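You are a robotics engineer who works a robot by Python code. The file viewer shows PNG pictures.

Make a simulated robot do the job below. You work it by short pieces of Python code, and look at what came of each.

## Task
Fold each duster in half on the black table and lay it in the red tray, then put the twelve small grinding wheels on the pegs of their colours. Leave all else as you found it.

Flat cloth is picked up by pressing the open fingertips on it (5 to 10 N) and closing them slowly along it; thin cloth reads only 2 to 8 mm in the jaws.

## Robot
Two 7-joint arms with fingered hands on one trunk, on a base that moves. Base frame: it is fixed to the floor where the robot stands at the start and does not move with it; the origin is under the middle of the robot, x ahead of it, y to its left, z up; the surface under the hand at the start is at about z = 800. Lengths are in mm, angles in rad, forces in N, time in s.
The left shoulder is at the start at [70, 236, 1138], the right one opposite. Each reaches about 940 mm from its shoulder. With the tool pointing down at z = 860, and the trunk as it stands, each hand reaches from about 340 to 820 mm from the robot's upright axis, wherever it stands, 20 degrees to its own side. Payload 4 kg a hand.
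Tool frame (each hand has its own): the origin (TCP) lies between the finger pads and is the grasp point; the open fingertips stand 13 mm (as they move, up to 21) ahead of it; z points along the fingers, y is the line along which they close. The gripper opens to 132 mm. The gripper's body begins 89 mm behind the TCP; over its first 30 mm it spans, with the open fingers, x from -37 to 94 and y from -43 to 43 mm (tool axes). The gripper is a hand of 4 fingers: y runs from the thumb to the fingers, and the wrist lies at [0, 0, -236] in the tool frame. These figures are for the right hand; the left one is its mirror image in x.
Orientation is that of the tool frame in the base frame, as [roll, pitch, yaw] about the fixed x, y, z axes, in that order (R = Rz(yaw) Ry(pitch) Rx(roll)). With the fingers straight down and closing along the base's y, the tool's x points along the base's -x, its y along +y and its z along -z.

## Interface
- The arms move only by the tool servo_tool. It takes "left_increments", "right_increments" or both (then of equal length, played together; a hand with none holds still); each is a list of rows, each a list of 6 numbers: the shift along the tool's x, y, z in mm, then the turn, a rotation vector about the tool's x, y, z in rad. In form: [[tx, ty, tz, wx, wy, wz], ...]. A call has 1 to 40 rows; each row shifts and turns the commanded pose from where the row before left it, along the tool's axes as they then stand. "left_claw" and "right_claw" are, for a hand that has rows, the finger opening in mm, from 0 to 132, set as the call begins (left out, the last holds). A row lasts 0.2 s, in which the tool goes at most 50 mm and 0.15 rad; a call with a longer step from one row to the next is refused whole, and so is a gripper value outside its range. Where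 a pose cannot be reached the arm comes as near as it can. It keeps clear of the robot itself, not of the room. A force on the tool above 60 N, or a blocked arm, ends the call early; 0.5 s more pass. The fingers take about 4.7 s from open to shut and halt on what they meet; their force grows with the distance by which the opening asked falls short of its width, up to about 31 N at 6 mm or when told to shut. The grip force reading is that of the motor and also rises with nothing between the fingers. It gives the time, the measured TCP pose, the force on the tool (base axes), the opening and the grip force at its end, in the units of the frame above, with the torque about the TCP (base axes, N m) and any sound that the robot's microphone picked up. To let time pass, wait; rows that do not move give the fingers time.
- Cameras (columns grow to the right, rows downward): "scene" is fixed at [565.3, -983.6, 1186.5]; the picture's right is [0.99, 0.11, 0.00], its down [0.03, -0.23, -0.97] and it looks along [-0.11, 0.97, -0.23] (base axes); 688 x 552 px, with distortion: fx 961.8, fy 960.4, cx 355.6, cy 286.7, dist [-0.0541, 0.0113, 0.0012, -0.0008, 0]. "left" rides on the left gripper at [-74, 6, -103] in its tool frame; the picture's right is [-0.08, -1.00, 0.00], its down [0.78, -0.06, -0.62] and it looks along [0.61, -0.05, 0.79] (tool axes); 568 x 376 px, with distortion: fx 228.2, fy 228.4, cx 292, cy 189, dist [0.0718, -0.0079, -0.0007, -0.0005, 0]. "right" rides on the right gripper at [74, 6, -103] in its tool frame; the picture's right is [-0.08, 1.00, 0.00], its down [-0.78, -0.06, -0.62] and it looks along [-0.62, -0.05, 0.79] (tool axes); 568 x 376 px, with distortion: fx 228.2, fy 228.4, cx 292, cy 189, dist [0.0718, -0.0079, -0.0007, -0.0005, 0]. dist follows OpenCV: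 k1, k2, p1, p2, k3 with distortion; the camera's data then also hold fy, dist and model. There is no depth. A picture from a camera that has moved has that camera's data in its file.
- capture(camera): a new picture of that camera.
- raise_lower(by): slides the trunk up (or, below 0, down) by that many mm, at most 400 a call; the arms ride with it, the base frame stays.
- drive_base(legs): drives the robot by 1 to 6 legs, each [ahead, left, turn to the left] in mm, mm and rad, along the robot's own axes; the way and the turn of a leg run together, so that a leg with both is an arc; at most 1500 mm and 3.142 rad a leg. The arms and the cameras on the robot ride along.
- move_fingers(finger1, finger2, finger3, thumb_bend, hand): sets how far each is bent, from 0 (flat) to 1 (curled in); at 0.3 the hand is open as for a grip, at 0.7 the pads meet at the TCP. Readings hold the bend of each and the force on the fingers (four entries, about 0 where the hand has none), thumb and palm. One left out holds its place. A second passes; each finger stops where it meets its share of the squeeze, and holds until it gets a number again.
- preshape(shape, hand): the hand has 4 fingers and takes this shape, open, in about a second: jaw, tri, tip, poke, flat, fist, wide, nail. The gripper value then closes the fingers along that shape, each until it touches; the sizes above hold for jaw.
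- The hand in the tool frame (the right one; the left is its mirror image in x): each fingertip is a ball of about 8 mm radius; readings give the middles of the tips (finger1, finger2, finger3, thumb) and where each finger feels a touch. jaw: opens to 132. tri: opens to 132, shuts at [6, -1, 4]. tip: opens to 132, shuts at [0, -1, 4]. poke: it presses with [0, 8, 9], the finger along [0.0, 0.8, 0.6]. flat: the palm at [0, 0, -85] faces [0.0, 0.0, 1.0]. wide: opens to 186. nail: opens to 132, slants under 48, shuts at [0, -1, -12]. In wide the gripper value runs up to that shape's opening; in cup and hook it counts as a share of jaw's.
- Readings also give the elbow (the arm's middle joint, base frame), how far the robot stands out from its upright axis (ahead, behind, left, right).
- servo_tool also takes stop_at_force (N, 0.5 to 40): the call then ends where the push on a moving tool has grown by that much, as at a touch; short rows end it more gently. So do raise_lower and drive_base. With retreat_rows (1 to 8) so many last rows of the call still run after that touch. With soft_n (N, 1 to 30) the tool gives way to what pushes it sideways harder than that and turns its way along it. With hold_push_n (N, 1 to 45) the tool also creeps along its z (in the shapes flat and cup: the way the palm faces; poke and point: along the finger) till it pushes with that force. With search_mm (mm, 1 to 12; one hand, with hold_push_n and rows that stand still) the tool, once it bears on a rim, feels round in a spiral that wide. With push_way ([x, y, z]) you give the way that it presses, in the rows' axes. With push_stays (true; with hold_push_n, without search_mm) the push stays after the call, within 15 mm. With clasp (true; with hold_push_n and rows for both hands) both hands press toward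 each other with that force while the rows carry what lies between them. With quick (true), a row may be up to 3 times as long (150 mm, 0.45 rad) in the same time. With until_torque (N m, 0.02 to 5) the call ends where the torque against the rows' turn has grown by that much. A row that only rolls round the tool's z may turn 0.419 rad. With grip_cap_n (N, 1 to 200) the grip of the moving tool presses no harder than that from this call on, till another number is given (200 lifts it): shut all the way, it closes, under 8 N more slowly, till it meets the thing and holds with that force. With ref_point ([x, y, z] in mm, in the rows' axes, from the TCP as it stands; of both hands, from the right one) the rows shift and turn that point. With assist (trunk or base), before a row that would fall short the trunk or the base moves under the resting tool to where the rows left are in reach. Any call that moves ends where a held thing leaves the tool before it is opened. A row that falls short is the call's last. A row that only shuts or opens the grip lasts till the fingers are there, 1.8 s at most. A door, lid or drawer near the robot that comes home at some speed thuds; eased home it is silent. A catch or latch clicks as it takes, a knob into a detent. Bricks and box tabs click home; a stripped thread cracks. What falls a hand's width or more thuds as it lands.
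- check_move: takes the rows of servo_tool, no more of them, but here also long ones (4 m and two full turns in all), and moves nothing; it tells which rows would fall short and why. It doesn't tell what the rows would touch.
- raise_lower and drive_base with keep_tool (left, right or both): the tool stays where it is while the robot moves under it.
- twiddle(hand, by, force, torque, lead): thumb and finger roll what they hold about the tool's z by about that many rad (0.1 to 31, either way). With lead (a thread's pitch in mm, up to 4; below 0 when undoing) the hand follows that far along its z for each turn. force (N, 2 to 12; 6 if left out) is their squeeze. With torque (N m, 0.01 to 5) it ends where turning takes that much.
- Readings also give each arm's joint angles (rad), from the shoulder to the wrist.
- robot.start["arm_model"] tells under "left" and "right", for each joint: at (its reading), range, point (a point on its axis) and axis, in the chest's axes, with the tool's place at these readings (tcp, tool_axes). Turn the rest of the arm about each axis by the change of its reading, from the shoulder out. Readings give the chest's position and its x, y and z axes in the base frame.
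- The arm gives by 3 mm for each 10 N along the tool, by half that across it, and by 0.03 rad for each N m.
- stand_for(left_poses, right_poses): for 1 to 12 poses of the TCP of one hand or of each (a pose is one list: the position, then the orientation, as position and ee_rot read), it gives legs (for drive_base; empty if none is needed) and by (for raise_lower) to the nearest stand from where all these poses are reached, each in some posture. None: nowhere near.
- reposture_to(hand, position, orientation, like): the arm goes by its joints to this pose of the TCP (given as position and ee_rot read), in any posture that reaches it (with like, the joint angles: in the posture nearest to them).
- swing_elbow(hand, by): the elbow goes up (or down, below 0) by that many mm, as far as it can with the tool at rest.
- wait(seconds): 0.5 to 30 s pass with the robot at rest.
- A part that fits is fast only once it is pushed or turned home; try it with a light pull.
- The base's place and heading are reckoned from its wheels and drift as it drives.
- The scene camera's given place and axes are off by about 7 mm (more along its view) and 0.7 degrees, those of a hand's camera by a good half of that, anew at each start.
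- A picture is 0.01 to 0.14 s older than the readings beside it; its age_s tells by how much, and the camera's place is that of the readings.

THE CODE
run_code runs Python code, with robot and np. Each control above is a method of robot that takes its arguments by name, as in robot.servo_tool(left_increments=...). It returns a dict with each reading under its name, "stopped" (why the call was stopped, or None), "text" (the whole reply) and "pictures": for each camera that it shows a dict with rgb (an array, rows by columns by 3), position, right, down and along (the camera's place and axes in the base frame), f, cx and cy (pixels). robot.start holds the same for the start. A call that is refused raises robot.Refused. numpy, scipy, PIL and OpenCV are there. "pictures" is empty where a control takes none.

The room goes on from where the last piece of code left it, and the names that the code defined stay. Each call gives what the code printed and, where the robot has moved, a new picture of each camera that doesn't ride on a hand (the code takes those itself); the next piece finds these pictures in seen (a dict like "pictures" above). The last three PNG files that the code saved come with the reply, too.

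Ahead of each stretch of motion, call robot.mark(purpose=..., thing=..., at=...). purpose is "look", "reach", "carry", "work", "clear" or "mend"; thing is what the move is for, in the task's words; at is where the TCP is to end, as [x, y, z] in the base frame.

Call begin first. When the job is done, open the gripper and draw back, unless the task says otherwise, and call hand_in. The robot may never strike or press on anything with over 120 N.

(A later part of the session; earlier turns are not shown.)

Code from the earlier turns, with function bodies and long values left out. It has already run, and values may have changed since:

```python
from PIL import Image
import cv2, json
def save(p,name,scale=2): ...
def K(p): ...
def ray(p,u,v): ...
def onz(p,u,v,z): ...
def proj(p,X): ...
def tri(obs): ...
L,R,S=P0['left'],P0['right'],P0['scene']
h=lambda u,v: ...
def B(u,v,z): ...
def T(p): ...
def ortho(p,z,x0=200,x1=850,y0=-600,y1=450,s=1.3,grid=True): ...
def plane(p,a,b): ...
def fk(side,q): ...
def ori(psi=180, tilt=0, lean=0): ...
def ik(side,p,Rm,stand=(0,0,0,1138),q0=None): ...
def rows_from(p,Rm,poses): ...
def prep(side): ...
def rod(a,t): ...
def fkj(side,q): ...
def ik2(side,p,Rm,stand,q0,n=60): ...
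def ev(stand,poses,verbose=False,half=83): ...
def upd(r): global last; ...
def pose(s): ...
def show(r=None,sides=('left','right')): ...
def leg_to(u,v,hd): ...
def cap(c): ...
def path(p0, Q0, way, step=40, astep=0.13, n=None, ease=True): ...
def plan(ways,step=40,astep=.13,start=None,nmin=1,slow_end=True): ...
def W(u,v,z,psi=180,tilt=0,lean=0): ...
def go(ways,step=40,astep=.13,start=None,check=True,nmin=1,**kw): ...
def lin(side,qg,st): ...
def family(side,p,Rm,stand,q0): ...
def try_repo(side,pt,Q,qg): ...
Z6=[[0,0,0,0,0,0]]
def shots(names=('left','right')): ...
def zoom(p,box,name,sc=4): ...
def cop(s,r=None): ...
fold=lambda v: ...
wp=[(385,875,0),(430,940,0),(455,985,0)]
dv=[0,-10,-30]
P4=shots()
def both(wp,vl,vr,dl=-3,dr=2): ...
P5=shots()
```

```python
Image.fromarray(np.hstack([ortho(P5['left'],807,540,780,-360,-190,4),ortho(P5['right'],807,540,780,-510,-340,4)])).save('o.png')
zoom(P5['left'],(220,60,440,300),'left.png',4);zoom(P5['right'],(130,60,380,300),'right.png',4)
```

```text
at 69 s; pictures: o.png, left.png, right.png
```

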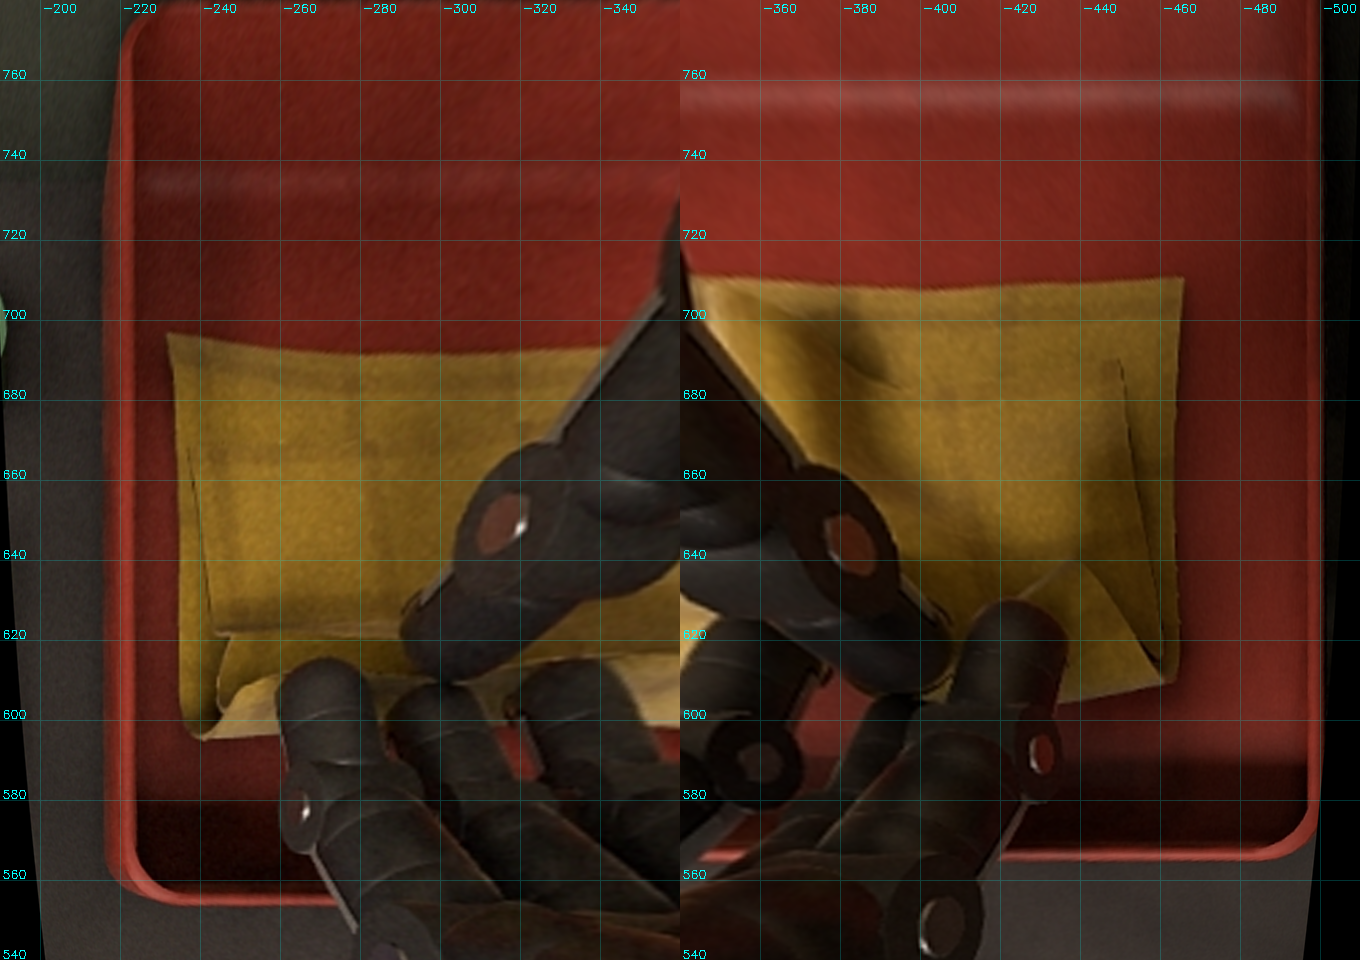

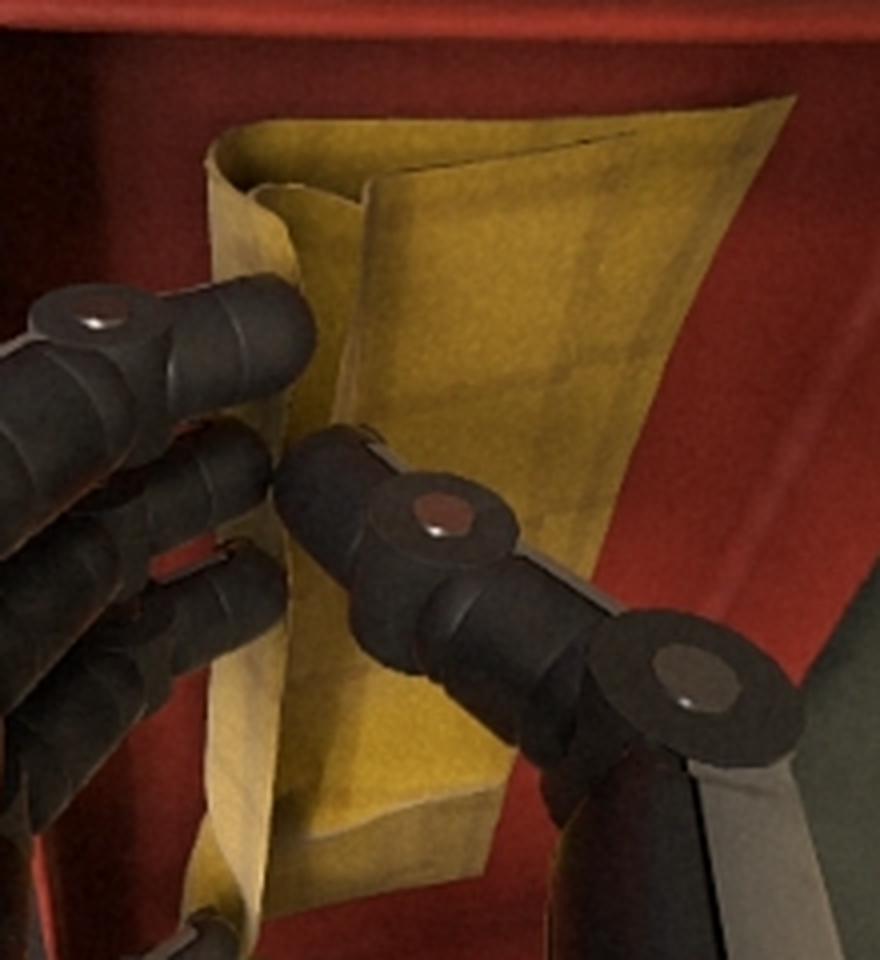

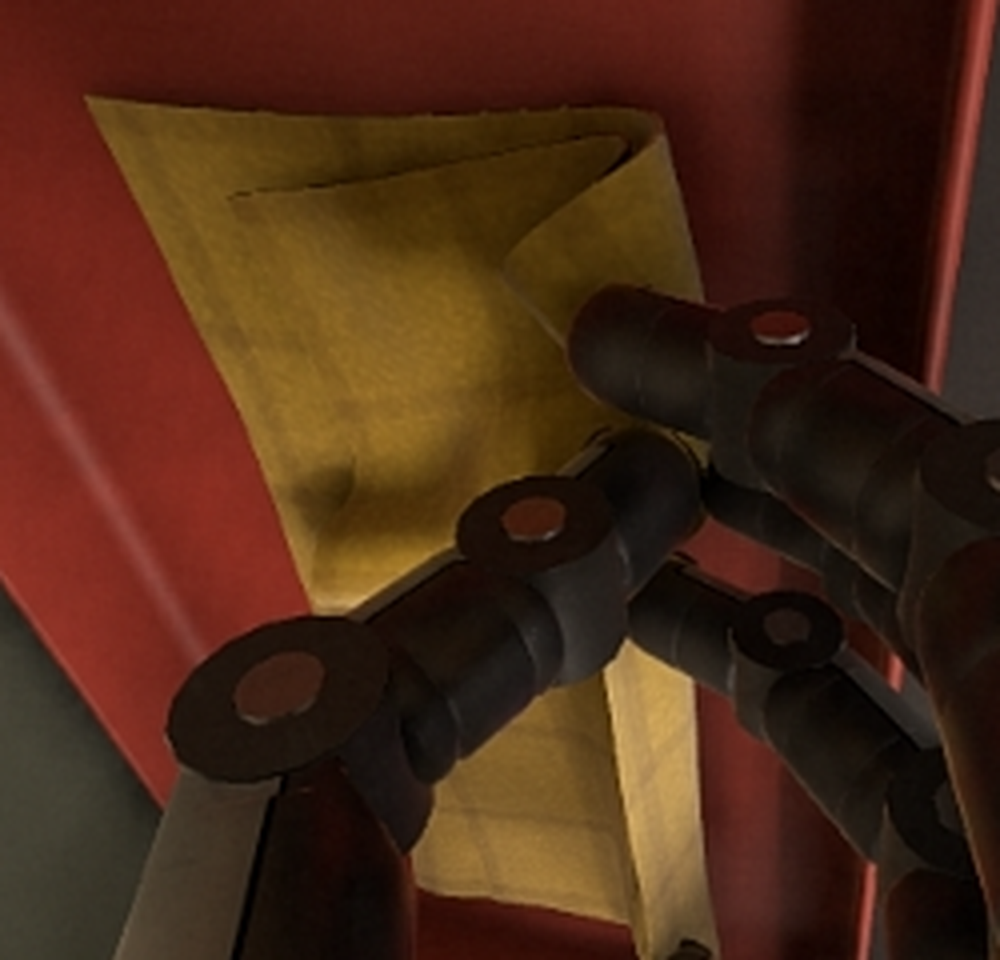

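```python
go(both([(586,0,849,15)],-271,-428),step=7)
robot.mark(purpose='clear',thing='yellow duster',at=[float(x) for x in B(560,-347,900)])
go(both([(584,0,850,15)],-271,-428),nmin=5,left_claw=24,right_claw=24)
go(both([(572,0,868,12),(545,15,915,6)],-271,-428),step=15);show()
P6=shots()
Image.fromarray(np.hstack([ortho(P6['left'],807,540,780,-500,-190,2.5),ortho(P6['right'],807,540,780,-510,-200,2.5)])).save('o.png')
```

```text
t 74.2 stopped: None base [28.9, -204.1, 0.118] chest z 1139.2
  left T [ 542.14 -255.91  915.4 ] zaxis [ 0.11 -0.   -0.99] yaxis [-0.99  0.01 -0.11] F [ 0.08 -0.12  0.3 ] w 23.3 gf 0.1 [0.0, 0.0, 0.0, 0.0, 0.0, 0.0]
     q [ 2.07  0.11 -2.    1.57 -1.19  0.39 -0.04] tips [[-22.5, 19.3, 5.1], [0.2, 20.3, 4.3], [22.8, 21.3, 5.0], [0.1, -20.7, 3.8]]
  right T [ 543.97 -413.23  910.2 ] zaxis [ 0.1 -0.  -1. ] yaxis [-1.  -0.  -0.1] F [ 0.33 -0.38 -0.1 ] w 23.3 gf 0.1 [0.1, 0.0, 0.0, 0.0, 0.1, 0.0]
     q [ 2.12  0.47 -2.12  1.74 -1.18  0.34 -0.44] tips [[22.7, 20.5, 4.9], [0.2, 21.0, 5.4], [-22.8, 21.5, 5.8], [0.5, -21.7, 3.6]]
at 74 s; pictures: scene, left.png, right.png, o.png
```

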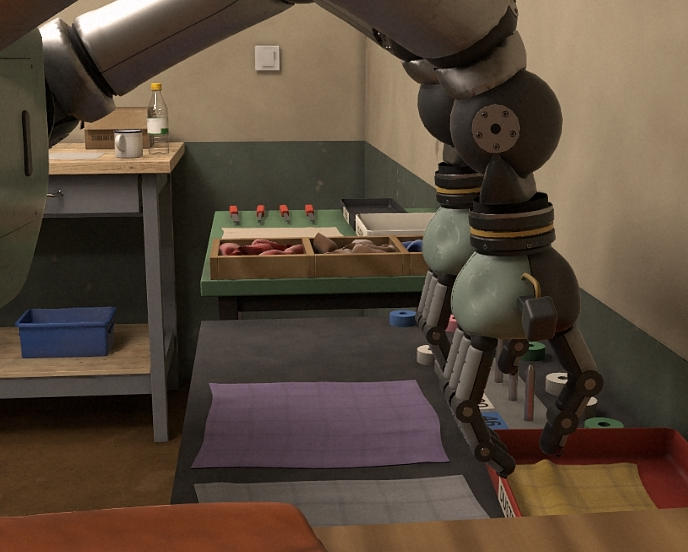

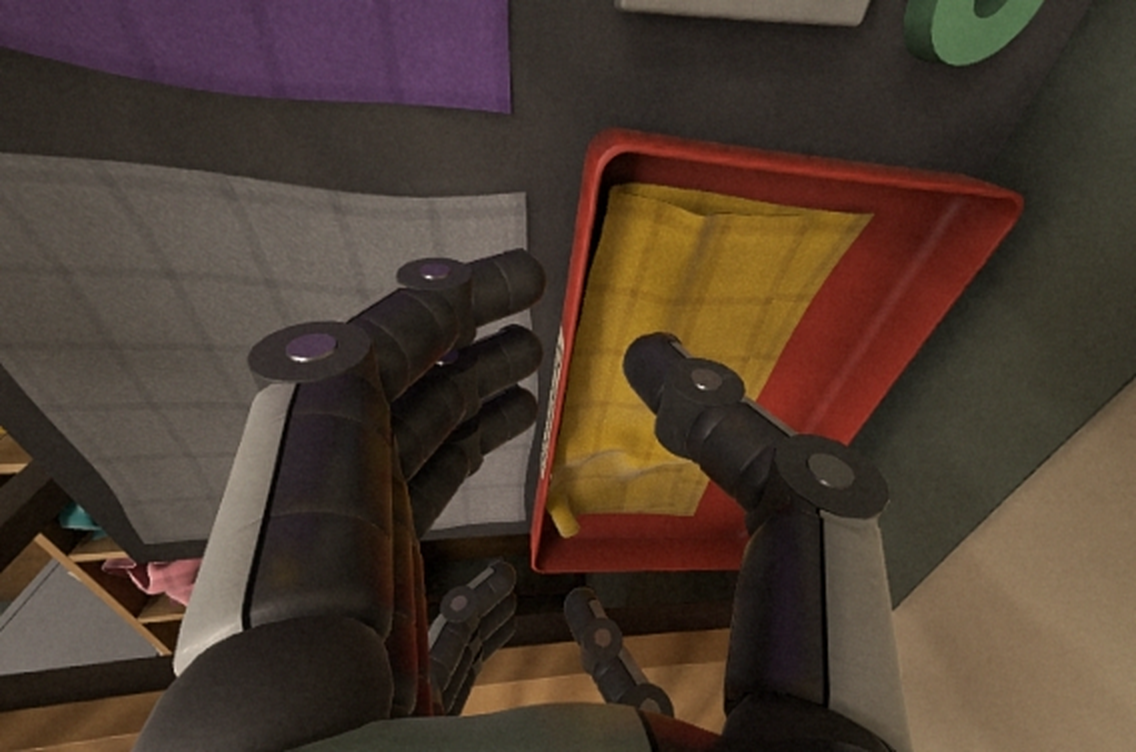

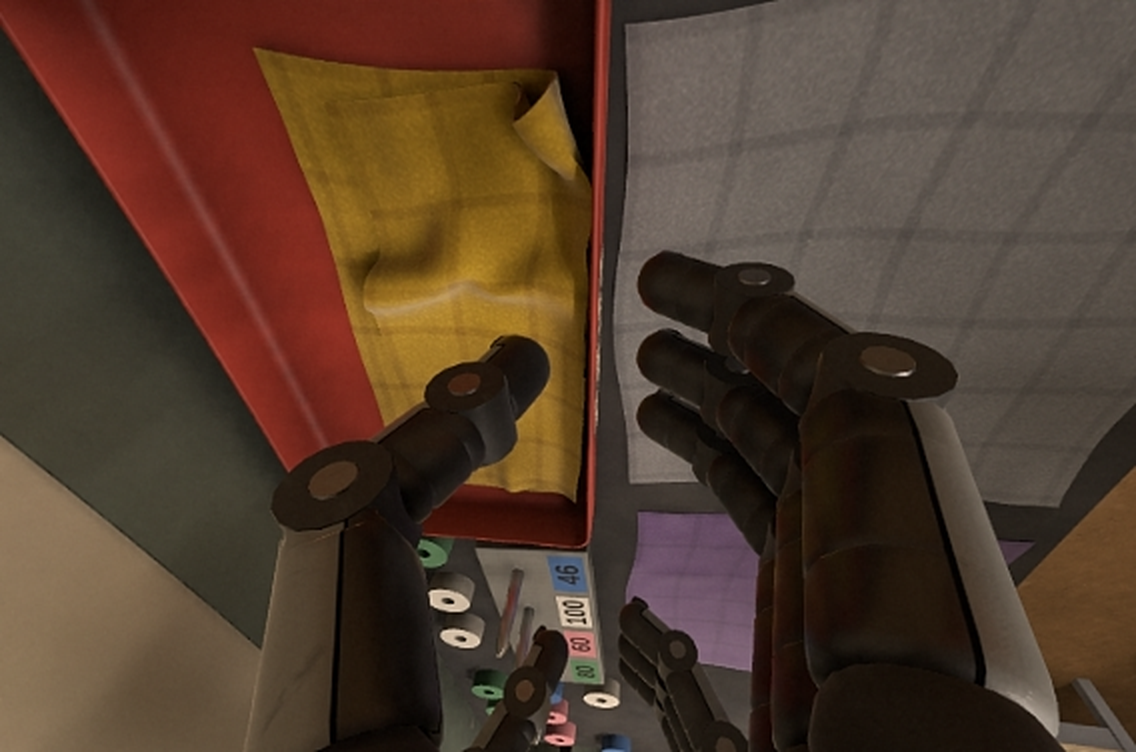

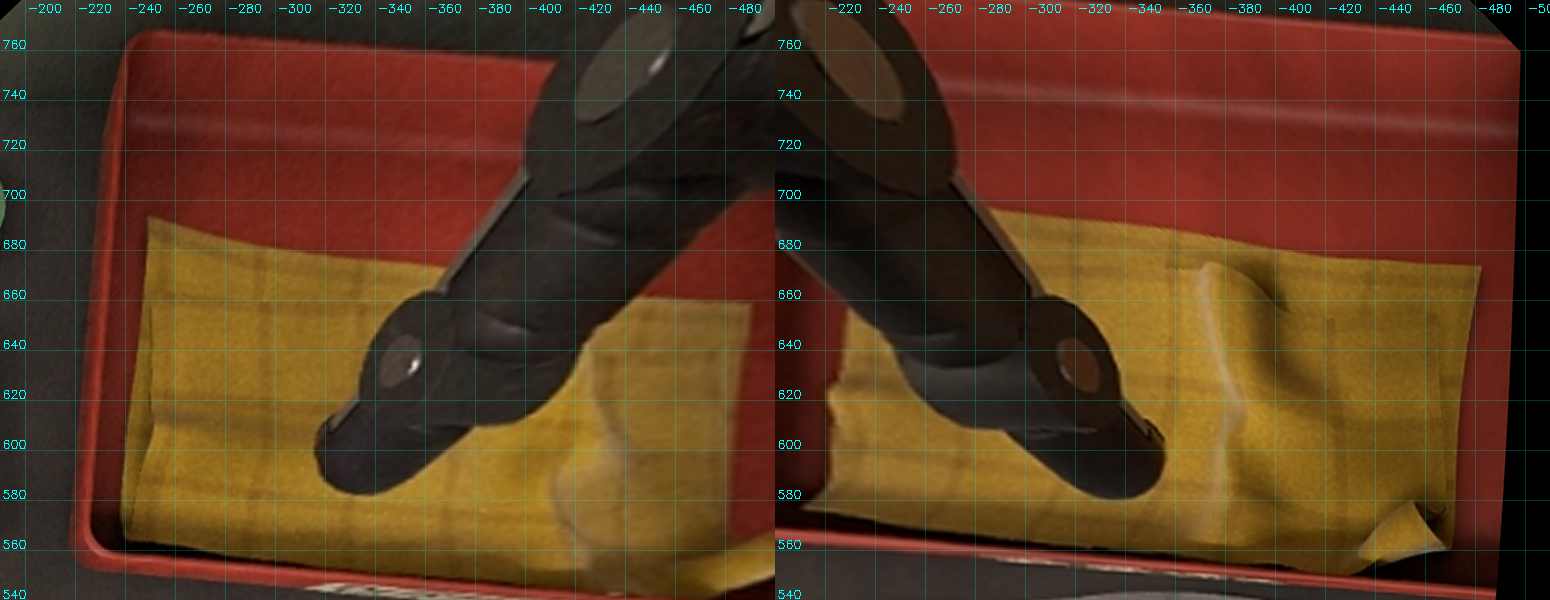

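```python
def enh(im,lo=2,hi=99.5):
    g=im.astype(float);a,b=np.percentile(g,lo),np.percentile(g,hi)
    g=np.clip((g-a)/(b-a),0,1)*255
    bl=cv2.GaussianBlur(g,(0,0),8);return np.clip(g+1.5*(cv2.GaussianBlur(g,(0,0),1.2)-bl),0,255).astype('uint8')
Image.fromarray(np.hstack([enh(ortho(P6['left'],808,540,720,-350,-220,5)),enh(ortho(P6['right'],808,540,720,-500,-340,5))])).save('o.png')
zoom(cap('scene'),(470,400,688,530),'z.png',5)
```

```text
at 74 s; pictures: o.png, z.png
```

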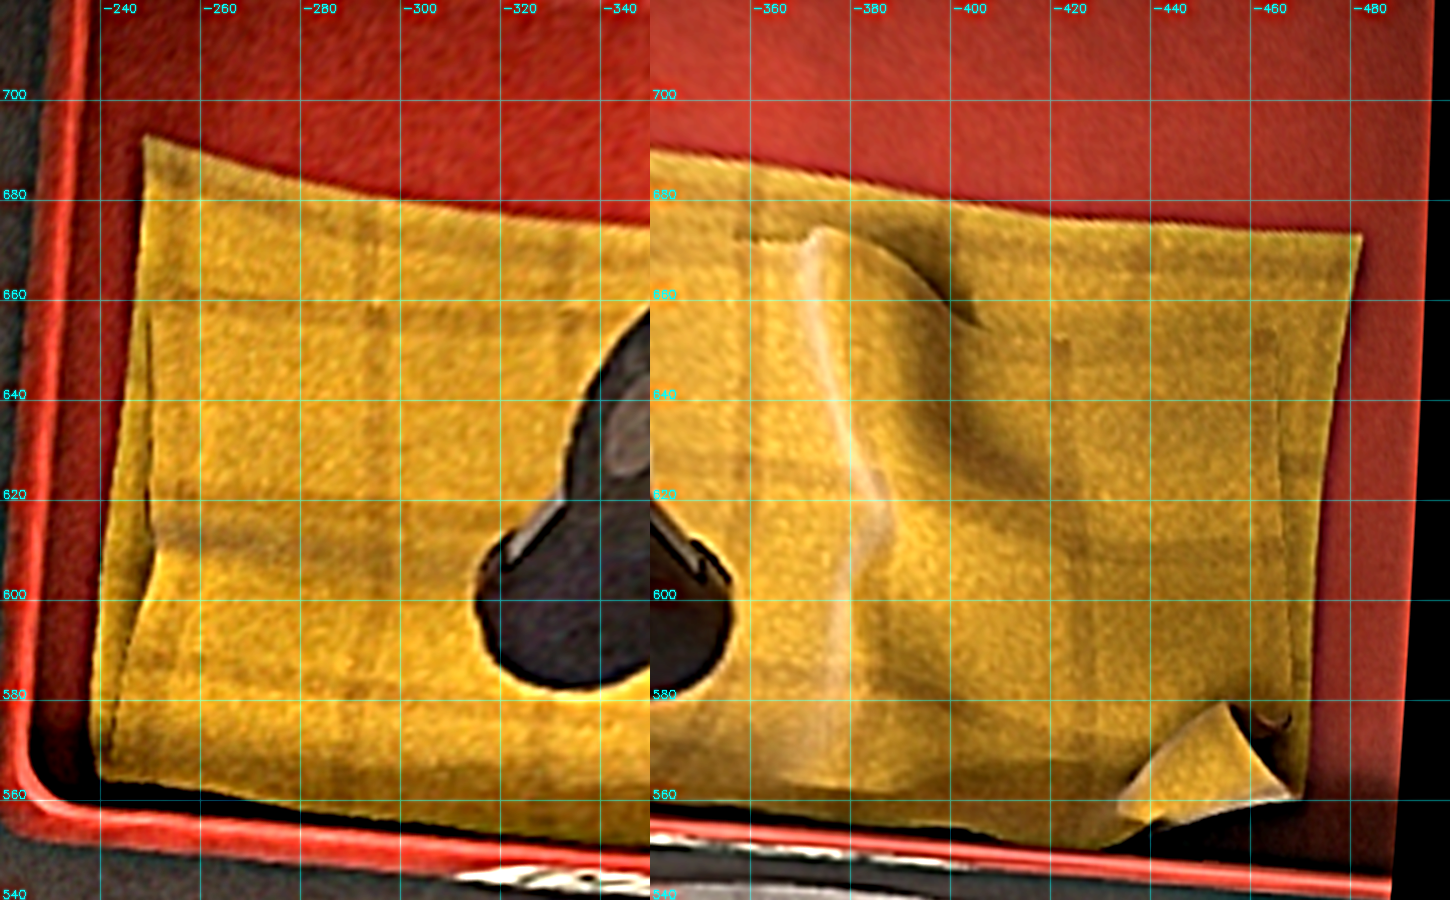

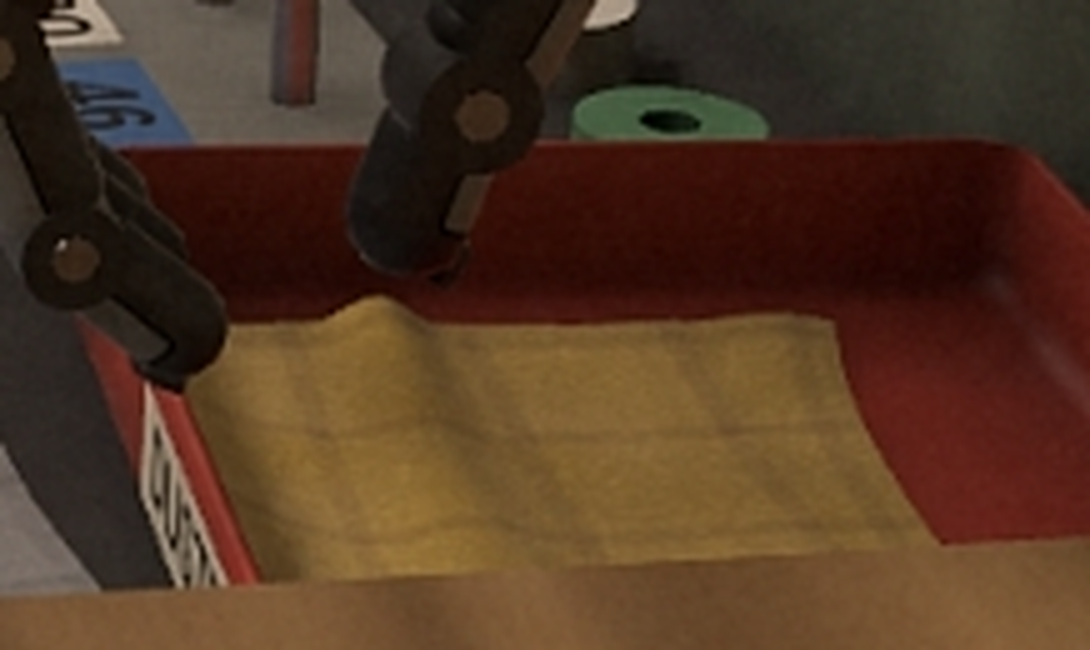

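```python
robot.mark(purpose='mend',thing='yellow duster',at=[float(x) for x in B(680,-365,820)])
go({'left':[W(620,-272,895,176,6),W(657,-277,850,176,6),W(659,-277,828,176,6)],'right':[W(618,-432,893,176,6),W(652,-438,850,176,6),W(654,-438,828,176,6)]},step=22,left_claw=8,right_claw=8);show()
r=upd(robot.servo_tool(left_increments=Z6*9,right_increments=Z6*9,hold_push_n=2));show()
P7=shots()
```

```text
t 76.3 stopped: None base [28.8, -204.1, 0.118] chest z 1139.0
  left T [ 658.98 -276.66  827.4 ] zaxis [ 0.1   0.   -0.99] yaxis [-0.99  0.06 -0.1 ] F [ 0.23 -0.36  0.2 ] w 7.9 gf 0.0 [0.0, 0.1, 0.0, 0.0, 0.1, 0.0]
     q [ 1.83 -0.16 -2.25  0.9  -1.08  0.54 -0.4 ] tips [[-22.9, 12.0, 4.5], [-0.2, 11.4, 5.1], [22.9, 12.4, 4.8], [-0.2, -14.4, 4.8]]
  right T [ 653.92 -438.03  827.2 ] zaxis [ 0.1  -0.   -0.99] yaxis [-0.99  0.07 -0.1 ] F [ 0.21 -0.45  0.  ] w 7.7 gf 0.0 [0.1, 0.0, 0.1, 0.0, 0.0, 0.1]
     q [ 1.86  0.29 -2.19  1.18 -1.09  0.38 -0.66] tips [[22.5, 12.6, 4.7], [-0.4, 12.1, 4.9], [-22.7, 12.2, 4.4], [0.0, -13.4, 3.6]]
t 78.5 stopped: None base [28.8, -204.1, 0.118] chest z 1138.9
  left T [ 659.45 -276.86  821.3 ] zaxis [ 0.1   0.   -0.99] yaxis [-0.99  0.06 -0.1 ] F [ 0.15 -0.24  0.3 ] w 7.9 gf 0.1 [0.0, 0.0, 0.1, 0.0, 0.1, 0.0]
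     q [ 1.82 -0.17 -2.26  0.89 -1.07  0.54 -0.4 ] tips [[-22.9, 12.0, 4.5], [-0.2, 11.4, 5.1], [22.9, 12.4, 4.8], [-0.2, -14.4, 4.8]]
  right T [ 654.39 -438.23  824.6 ] zaxis [ 0.1  -0.   -0.99] yaxis [-0.99  0.07 -0.1 ] F [ 0.23 -0.36  1.5 ] w 7.7 gf 0.0 [0.1, 0.1, 0.0, 0.0, 0.0, 0.1]
     q [ 1.86  0.29 -2.19  1.18 -1.09  0.38 -0.66] tips [[22.5, 12.6, 4.7], [-0.4, 12.1, 4.9], [-22.7, 12.2, 4.4], [0.0, -13.4, 3.6]]
at 79 s; pictures: scene, left.png, right.png
```

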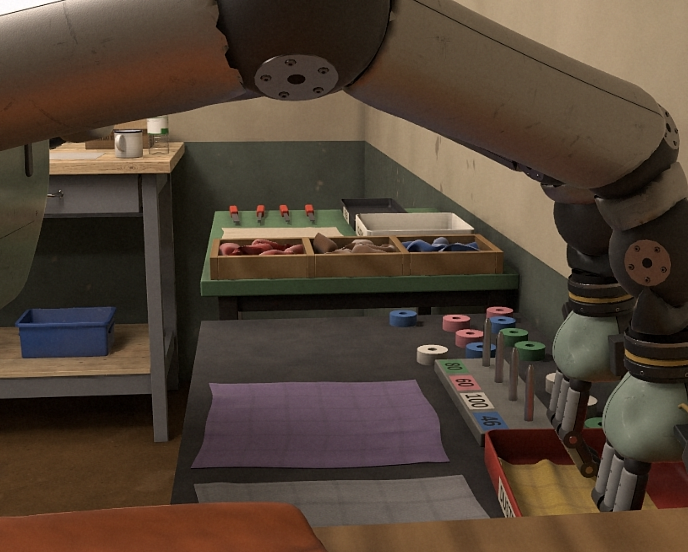

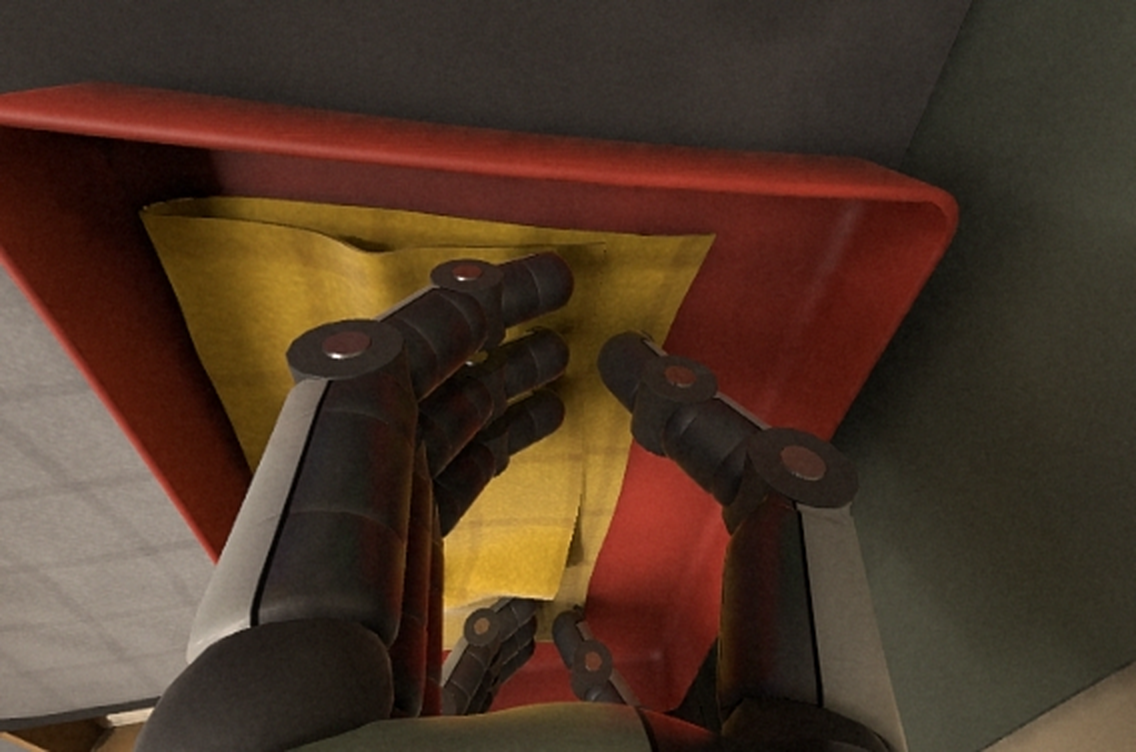

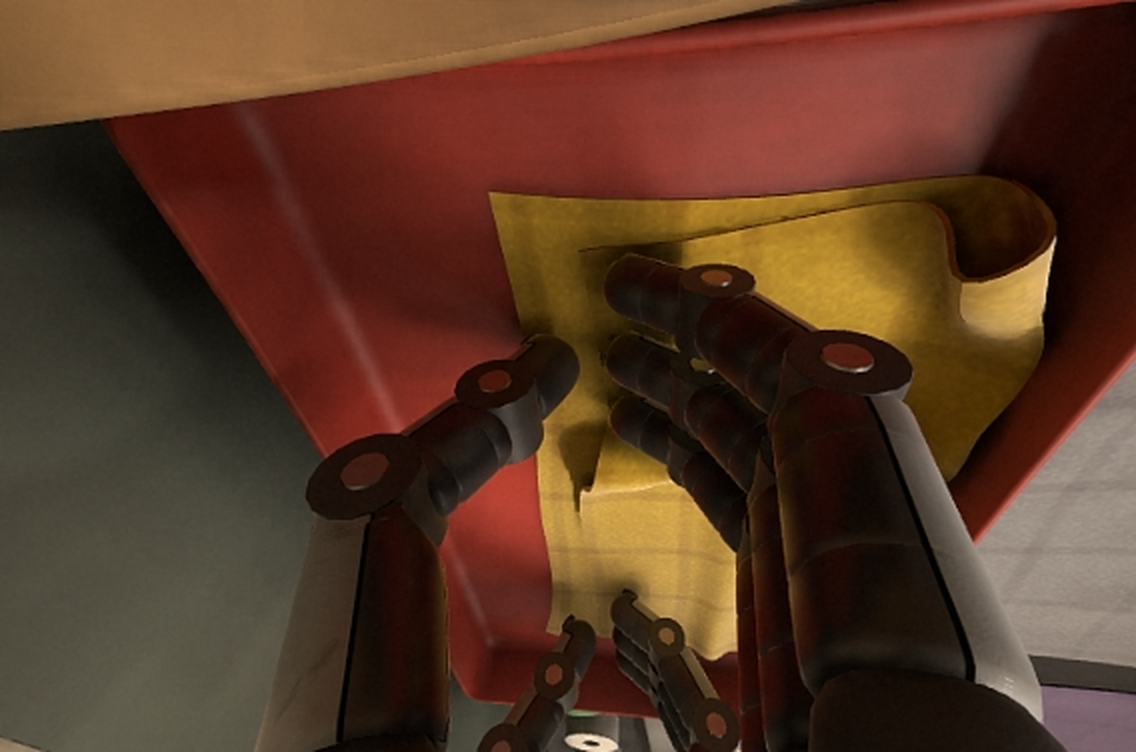

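```python
r=upd(robot.servo_tool(left_increments=Z6*4,hold_push_n=2));show(sides=('left',))
def shift_rows(s,d,n):
    p,Q=pose(s);return [[float(x) for x in np.r_[Q.T@B(*d)/n,0,0,0]]]*n
r=upd(robot.servo_tool(left_increments=shift_rows('left',(14,-1,0),4),right_increments=shift_rows('right',(11,-7,0),4)));show()
P7=shots()
```

```text
t 79.9 stopped: None base [28.9, -204.1, 0.118] chest z 1139.0
  left T [ 660.08 -276.79  818.7 ] zaxis [ 0.1   0.   -0.99] yaxis [-0.99  0.06 -0.1 ] F [-0.02 -0.1   0.5 ] w 7.9 gf 0.0 [0.1, 0.0, 0.0, 0.1, 0.0, 0.0]
     q [ 1.81 -0.17 -2.26  0.88 -1.07  0.54 -0.4 ] tips [[-22.9, 12.0, 4.5], [-0.2, 11.4, 5.1], [22.9, 12.4, 4.8], [-0.2, -14.4, 4.8]]
t 81.9 stopped: None base [28.9, -204.1, 0.118] chest z 1139.5
  left T [ 673.92 -277.07  818.1 ] zaxis [ 0.1   0.   -0.99] yaxis [-0.99  0.06 -0.1 ] F [ 0.17 -0.65  1.1 ] w 7.9 gf 0.0 [0.0, 0.0, 0.0, 0.0, 0.1, 0.0]
     q [ 1.76 -0.21 -2.27  0.74 -1.11  0.57 -0.49] tips [[-22.9, 12.0, 4.5], [-0.2, 11.4, 5.1], [22.1, 10.8, 4.9], [-0.2, -14.4, 4.8]]
  right T [ 665.37 -444.76  824.9 ] zaxis [ 0.11 -0.   -0.99] yaxis [-0.99  0.07 -0.11] F [-0.43  0.4   1.6 ] w 7.7 gf 0.0 [0.0, 0.0, 0.1, 0.0, 0.1, 0.1]
     q [ 1.85  0.27 -2.21  1.1  -1.08  0.41 -0.7 ] tips [[22.5, 12.6, 4.7], [-0.4, 12.1, 4.9], [-22.7, 12.2, 4.4], [0.0, -13.4, 3.6]]
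at 82 s; pictures: scene, left.png, right.png
```

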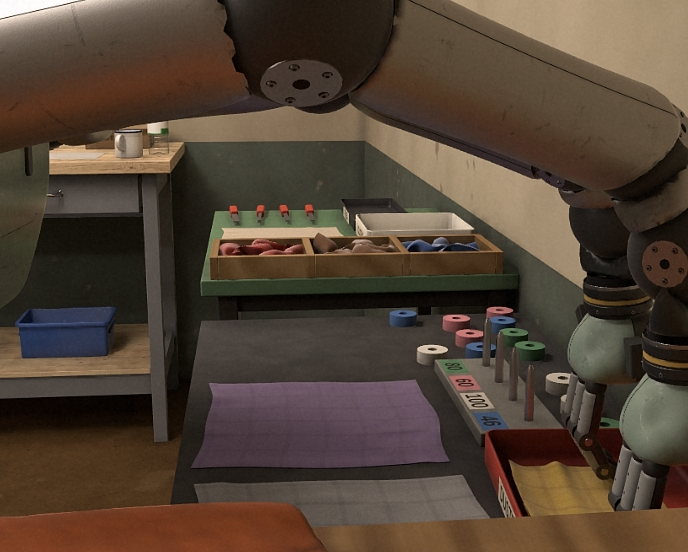

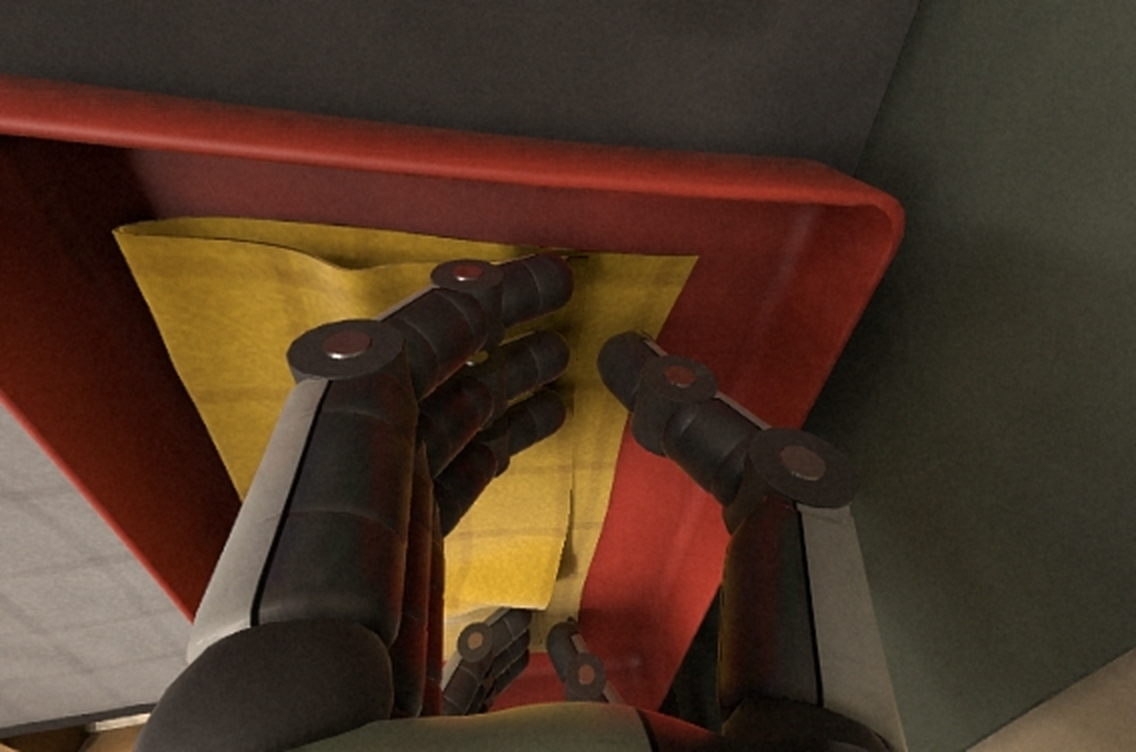

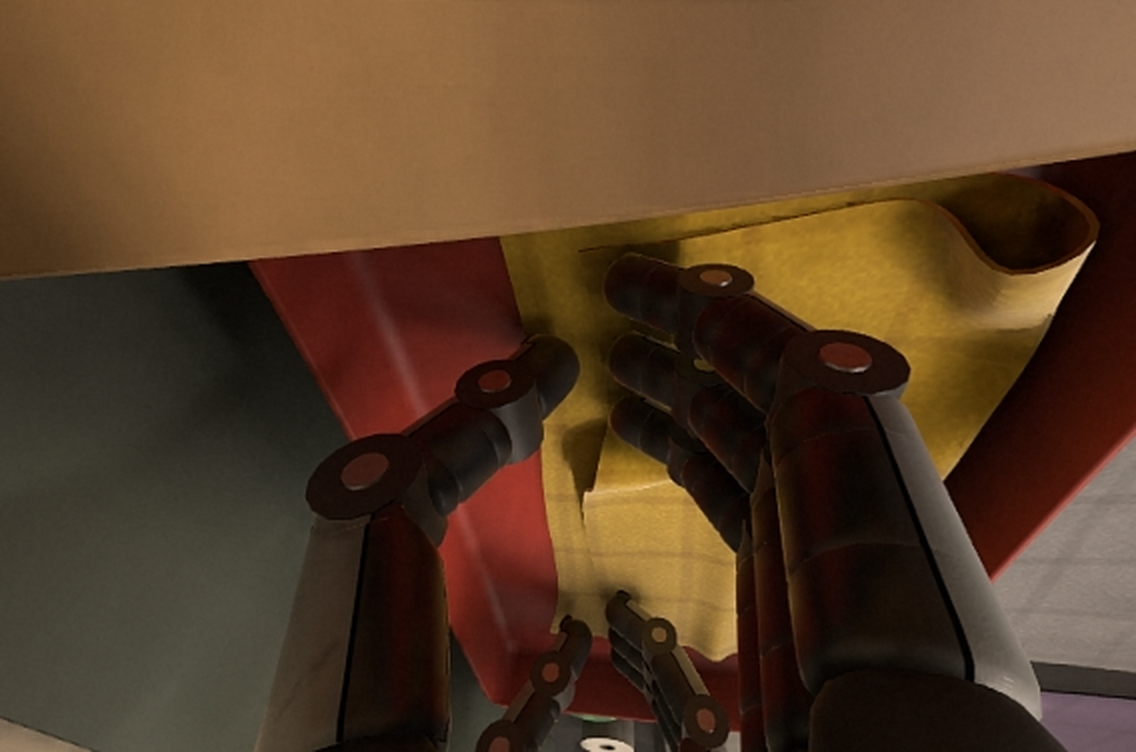

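```python
A=dict(P7['right']);A0=dict(A);A0['position']=np.array(A['position'])+B(-11,6.5,-.3)
o,n=plane(A0,h(0,130),h(600,45))
for px in [(0,277),(568,225),(1136,150)]:
    oo,d=ray(A,*h(*px));t=(o-oo)@n/(d@n);print('edge via 2 close views',T(oo+t*d))
o,n=plane(S,h(625,1055),h(1376,1017))
for px in [(0,277),(568,225),(1136,150)]:
    oo,d=ray(A,*h(*px));t=(o-oo)@n/(d@n);print('edge via scene',T(oo+t*d))
print('cam',T(A['position']))
for px in [(60,647),(195,643),(420,625),(715,618)]:
    o2,n2=plane(A,h(0,277),h(1136,150));oo,d=ray(P4['left'],*h(*px));t=(o2-oo)@n2/(d@n2);print('via left',px,T(oo+t*d))
for z in (925,940,955): print(z,[T(onz(S,*h(*px),z)) for px in [(300,1015),(570,1005),(600,1020),(625,1055),(655,1100)]])
zoom(P4['left'],(0,280,250,376),'z.png',5)
```

```text
edge via 2 close views [ 679.89 -510.5   904.53]
edge via 2 close views [ 647.81 -510.47  904.24]
edge via 2 close views [ 626.26 -510.46  904.32]
edge via scene [ 705.22 -505.19  889.65]
edge via scene [ 650.67 -505.35  889.75]
edge via scene [ 614.58 -505.29  889.73]
cam [ 643.54 -518.12  925.9 ]
via left (60, 647) [  14.95 -505.21  888.28]
via left (195, 643) [ 127.16 -506.07  890.94]
via left (420, 625) [ 322.32 -503.98  885.45]
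via left (715, 618) [ 594.42 -503.14  883.65]
925 [array([ 278.18, -538.52,  925.  ]), array([ 359.41, -539.38,  925.  ]), array([ 368.05, -550.37,  925.  ]), array([ 374.24, -573.38,  925.  ]), array([ 380.95, -600.51,  925.  ])]
940 [array([ 282.21, -569.56,  940.  ]), array([ 358.78, -570.37,  940.  ]), array([ 366.93, -580.73,  940.  ]), array([ 372.76, -602.42,  940.  ]), array([ 379.09, -628.  ,  940.  ])]
955 [array([ 286.24, -600.6 ,  955.  ]), array([ 358.15, -601.36,  955.  ]), array([ 365.8 , -611.09,  955.  ]), array([ 371.28, -631.46,  955.  ]), array([ 377.22, -655.48,  955.  ])]
at 82 s; pictures: z.png
```

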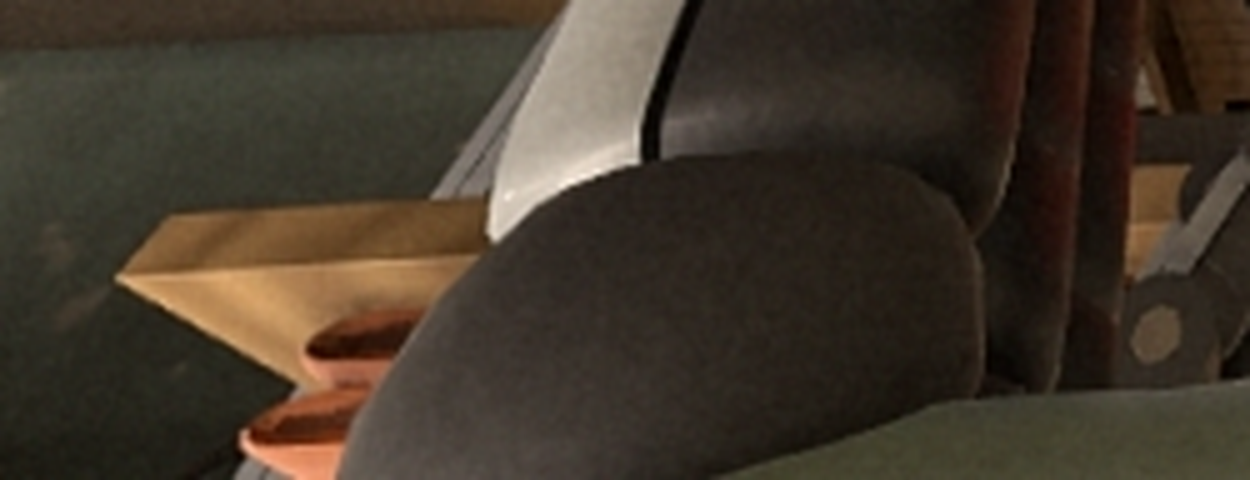

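```python
robot.mark(purpose='clear',thing='yellow duster',at=[float(x) for x in B(660,-358,870)])
go({'left':[W(672,-277,835,176,6),W(655,-275,875,177,6)],'right':[W(663,-443,840,176,6),W(650,-437,878,177,6)]},step=22)
P8=shots()
Image.fromarray(np.hstack([enh(ortho(P8['left'],808,540,760,-400,-200,3.5)),enh(ortho(P8['right'],808,540,760,-510,-310,3.5))])).save('o.png')
```

```text
at 83 s; pictures: scene, left.png, right.png, o.png
```

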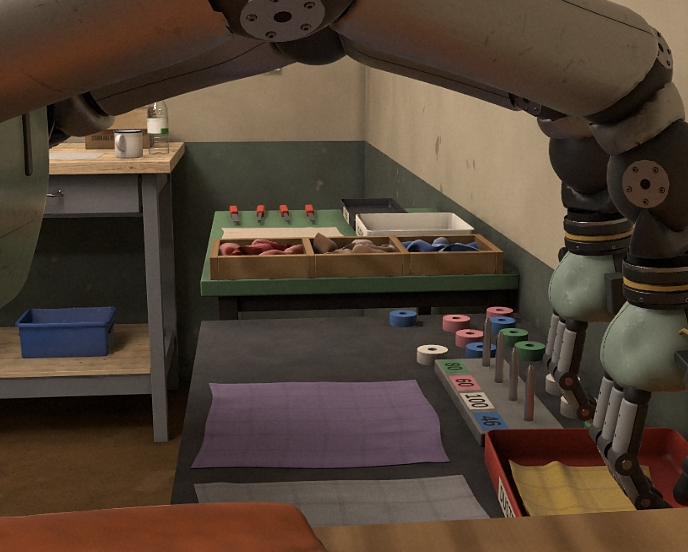

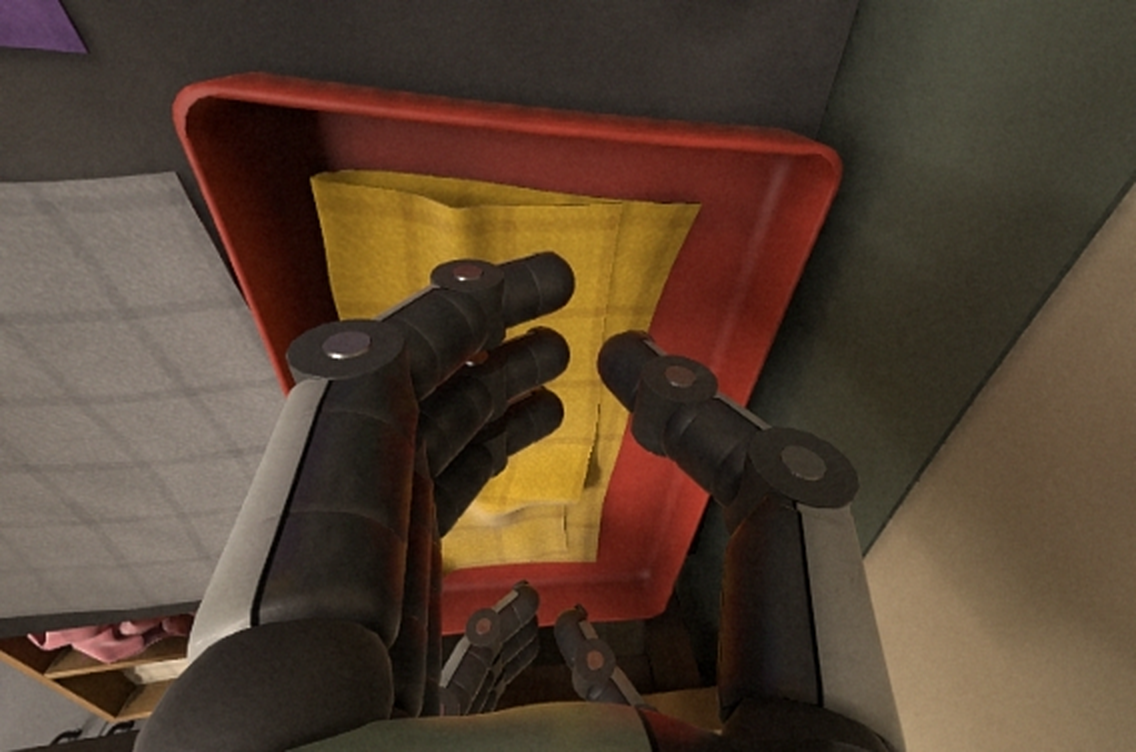

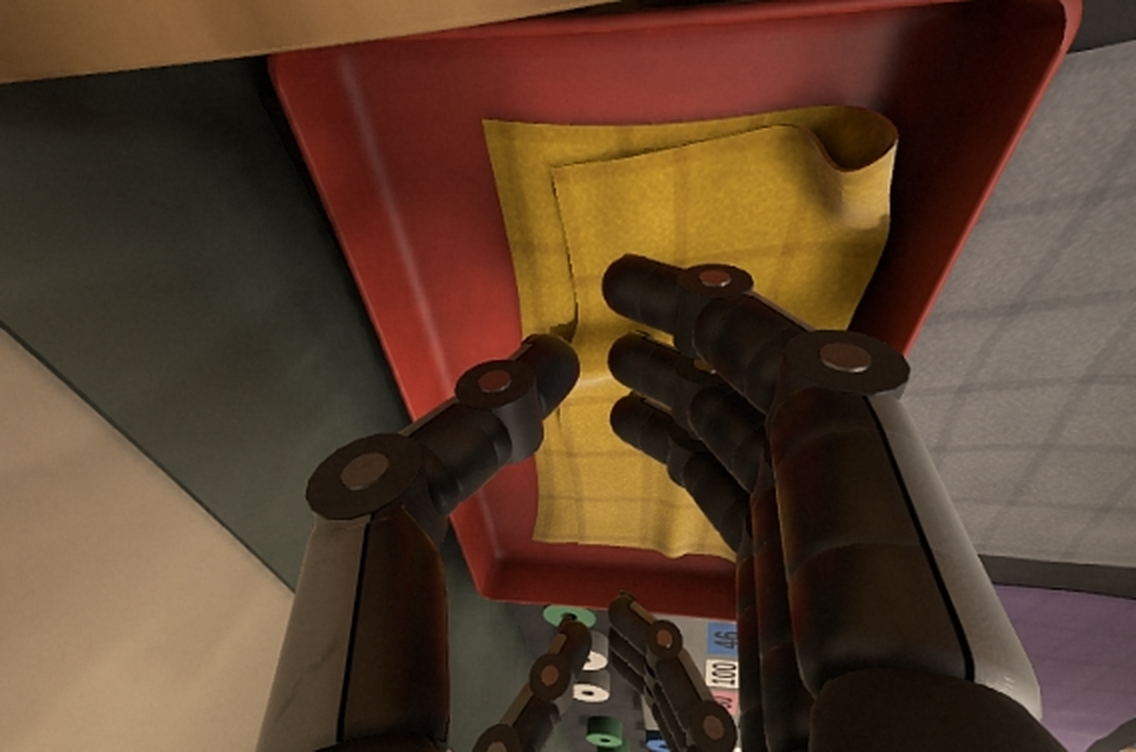

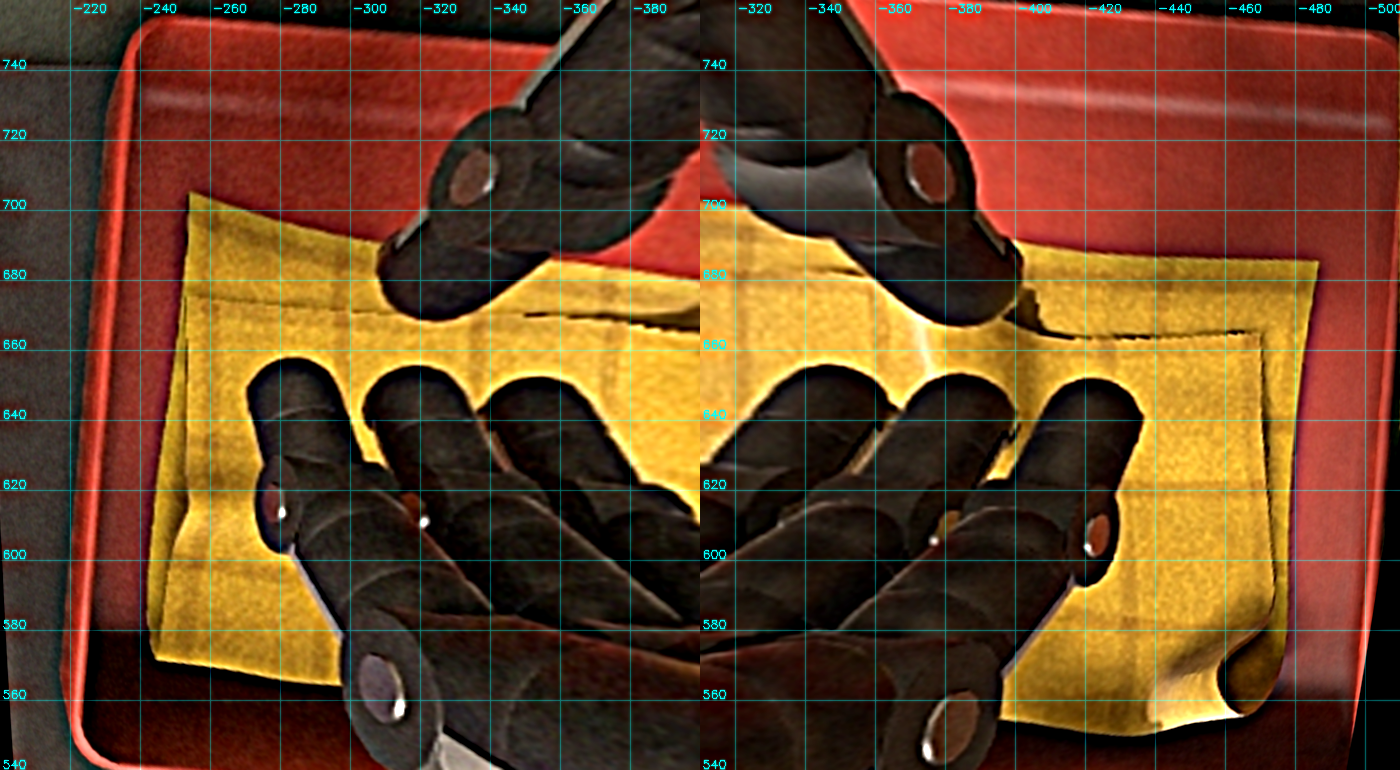

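```python
robot.mark(purpose='reach',thing='purple duster',at=[float(x) for x in B(408,-80,816)])
go({'left':[W(560,-235,900,180,3),W(450,-70,895,180,0),W(404,0,850,180,-.5)],'right':[W(560,-397,900,180,3),W(453,-232,895,180,0),W(410,-160,850,180,-.5)]},step=38,left_claw=48,right_claw=48);show()
P9=shots()
Image.fromarray(np.hstack([enh(ortho(P9['left'],803,250,560,-100,70,3.5)),enh(ortho(P9['right'],803,250,560,-230,-60,3.5))])).save('o.png')
```

```text
t 86.5 stopped: None base [28.8, -204.1, 0.118] chest z 1139.4
  left T [402.93  -1.3  849.6 ] zaxis [-0.01 -0.   -1.  ] yaxis [-1.   -0.01  0.01] F [-0.2   0.04  0.2 ] w 47.3 gf 0.1 [0.1, 0.0, 0.0, 0.1, 0.0, 0.0]
     q [ 2.1   0.9  -2.13  2.33 -1.25  0.15 -0.11] tips [[-23.0, 32.3, 5.1], [-0.6, 32.0, 5.2], [22.5, 32.0, 5.2], [0.3, -33.5, 3.7]]
  right T [ 409.18 -159.97  850.1 ] zaxis [-0.01 -0.   -1.  ] yaxis [-1.    0.    0.01] F [ 0.11 -0.43  0.  ] w 47.3 gf 0.2 [0.0, 0.0, 0.0, 0.1, 0.0, 0.0]
     q [ 1.95 -0.05 -1.88  1.77 -1.18  0.31  0.17] tips [[23.1, 31.6, 4.7], [-0.7, 31.4, 4.2], [-23.5, 32.7, 5.8], [0.0, -34.4, 4.9]]
at 87 s; pictures: scene, left.png, right.png, o.png
```

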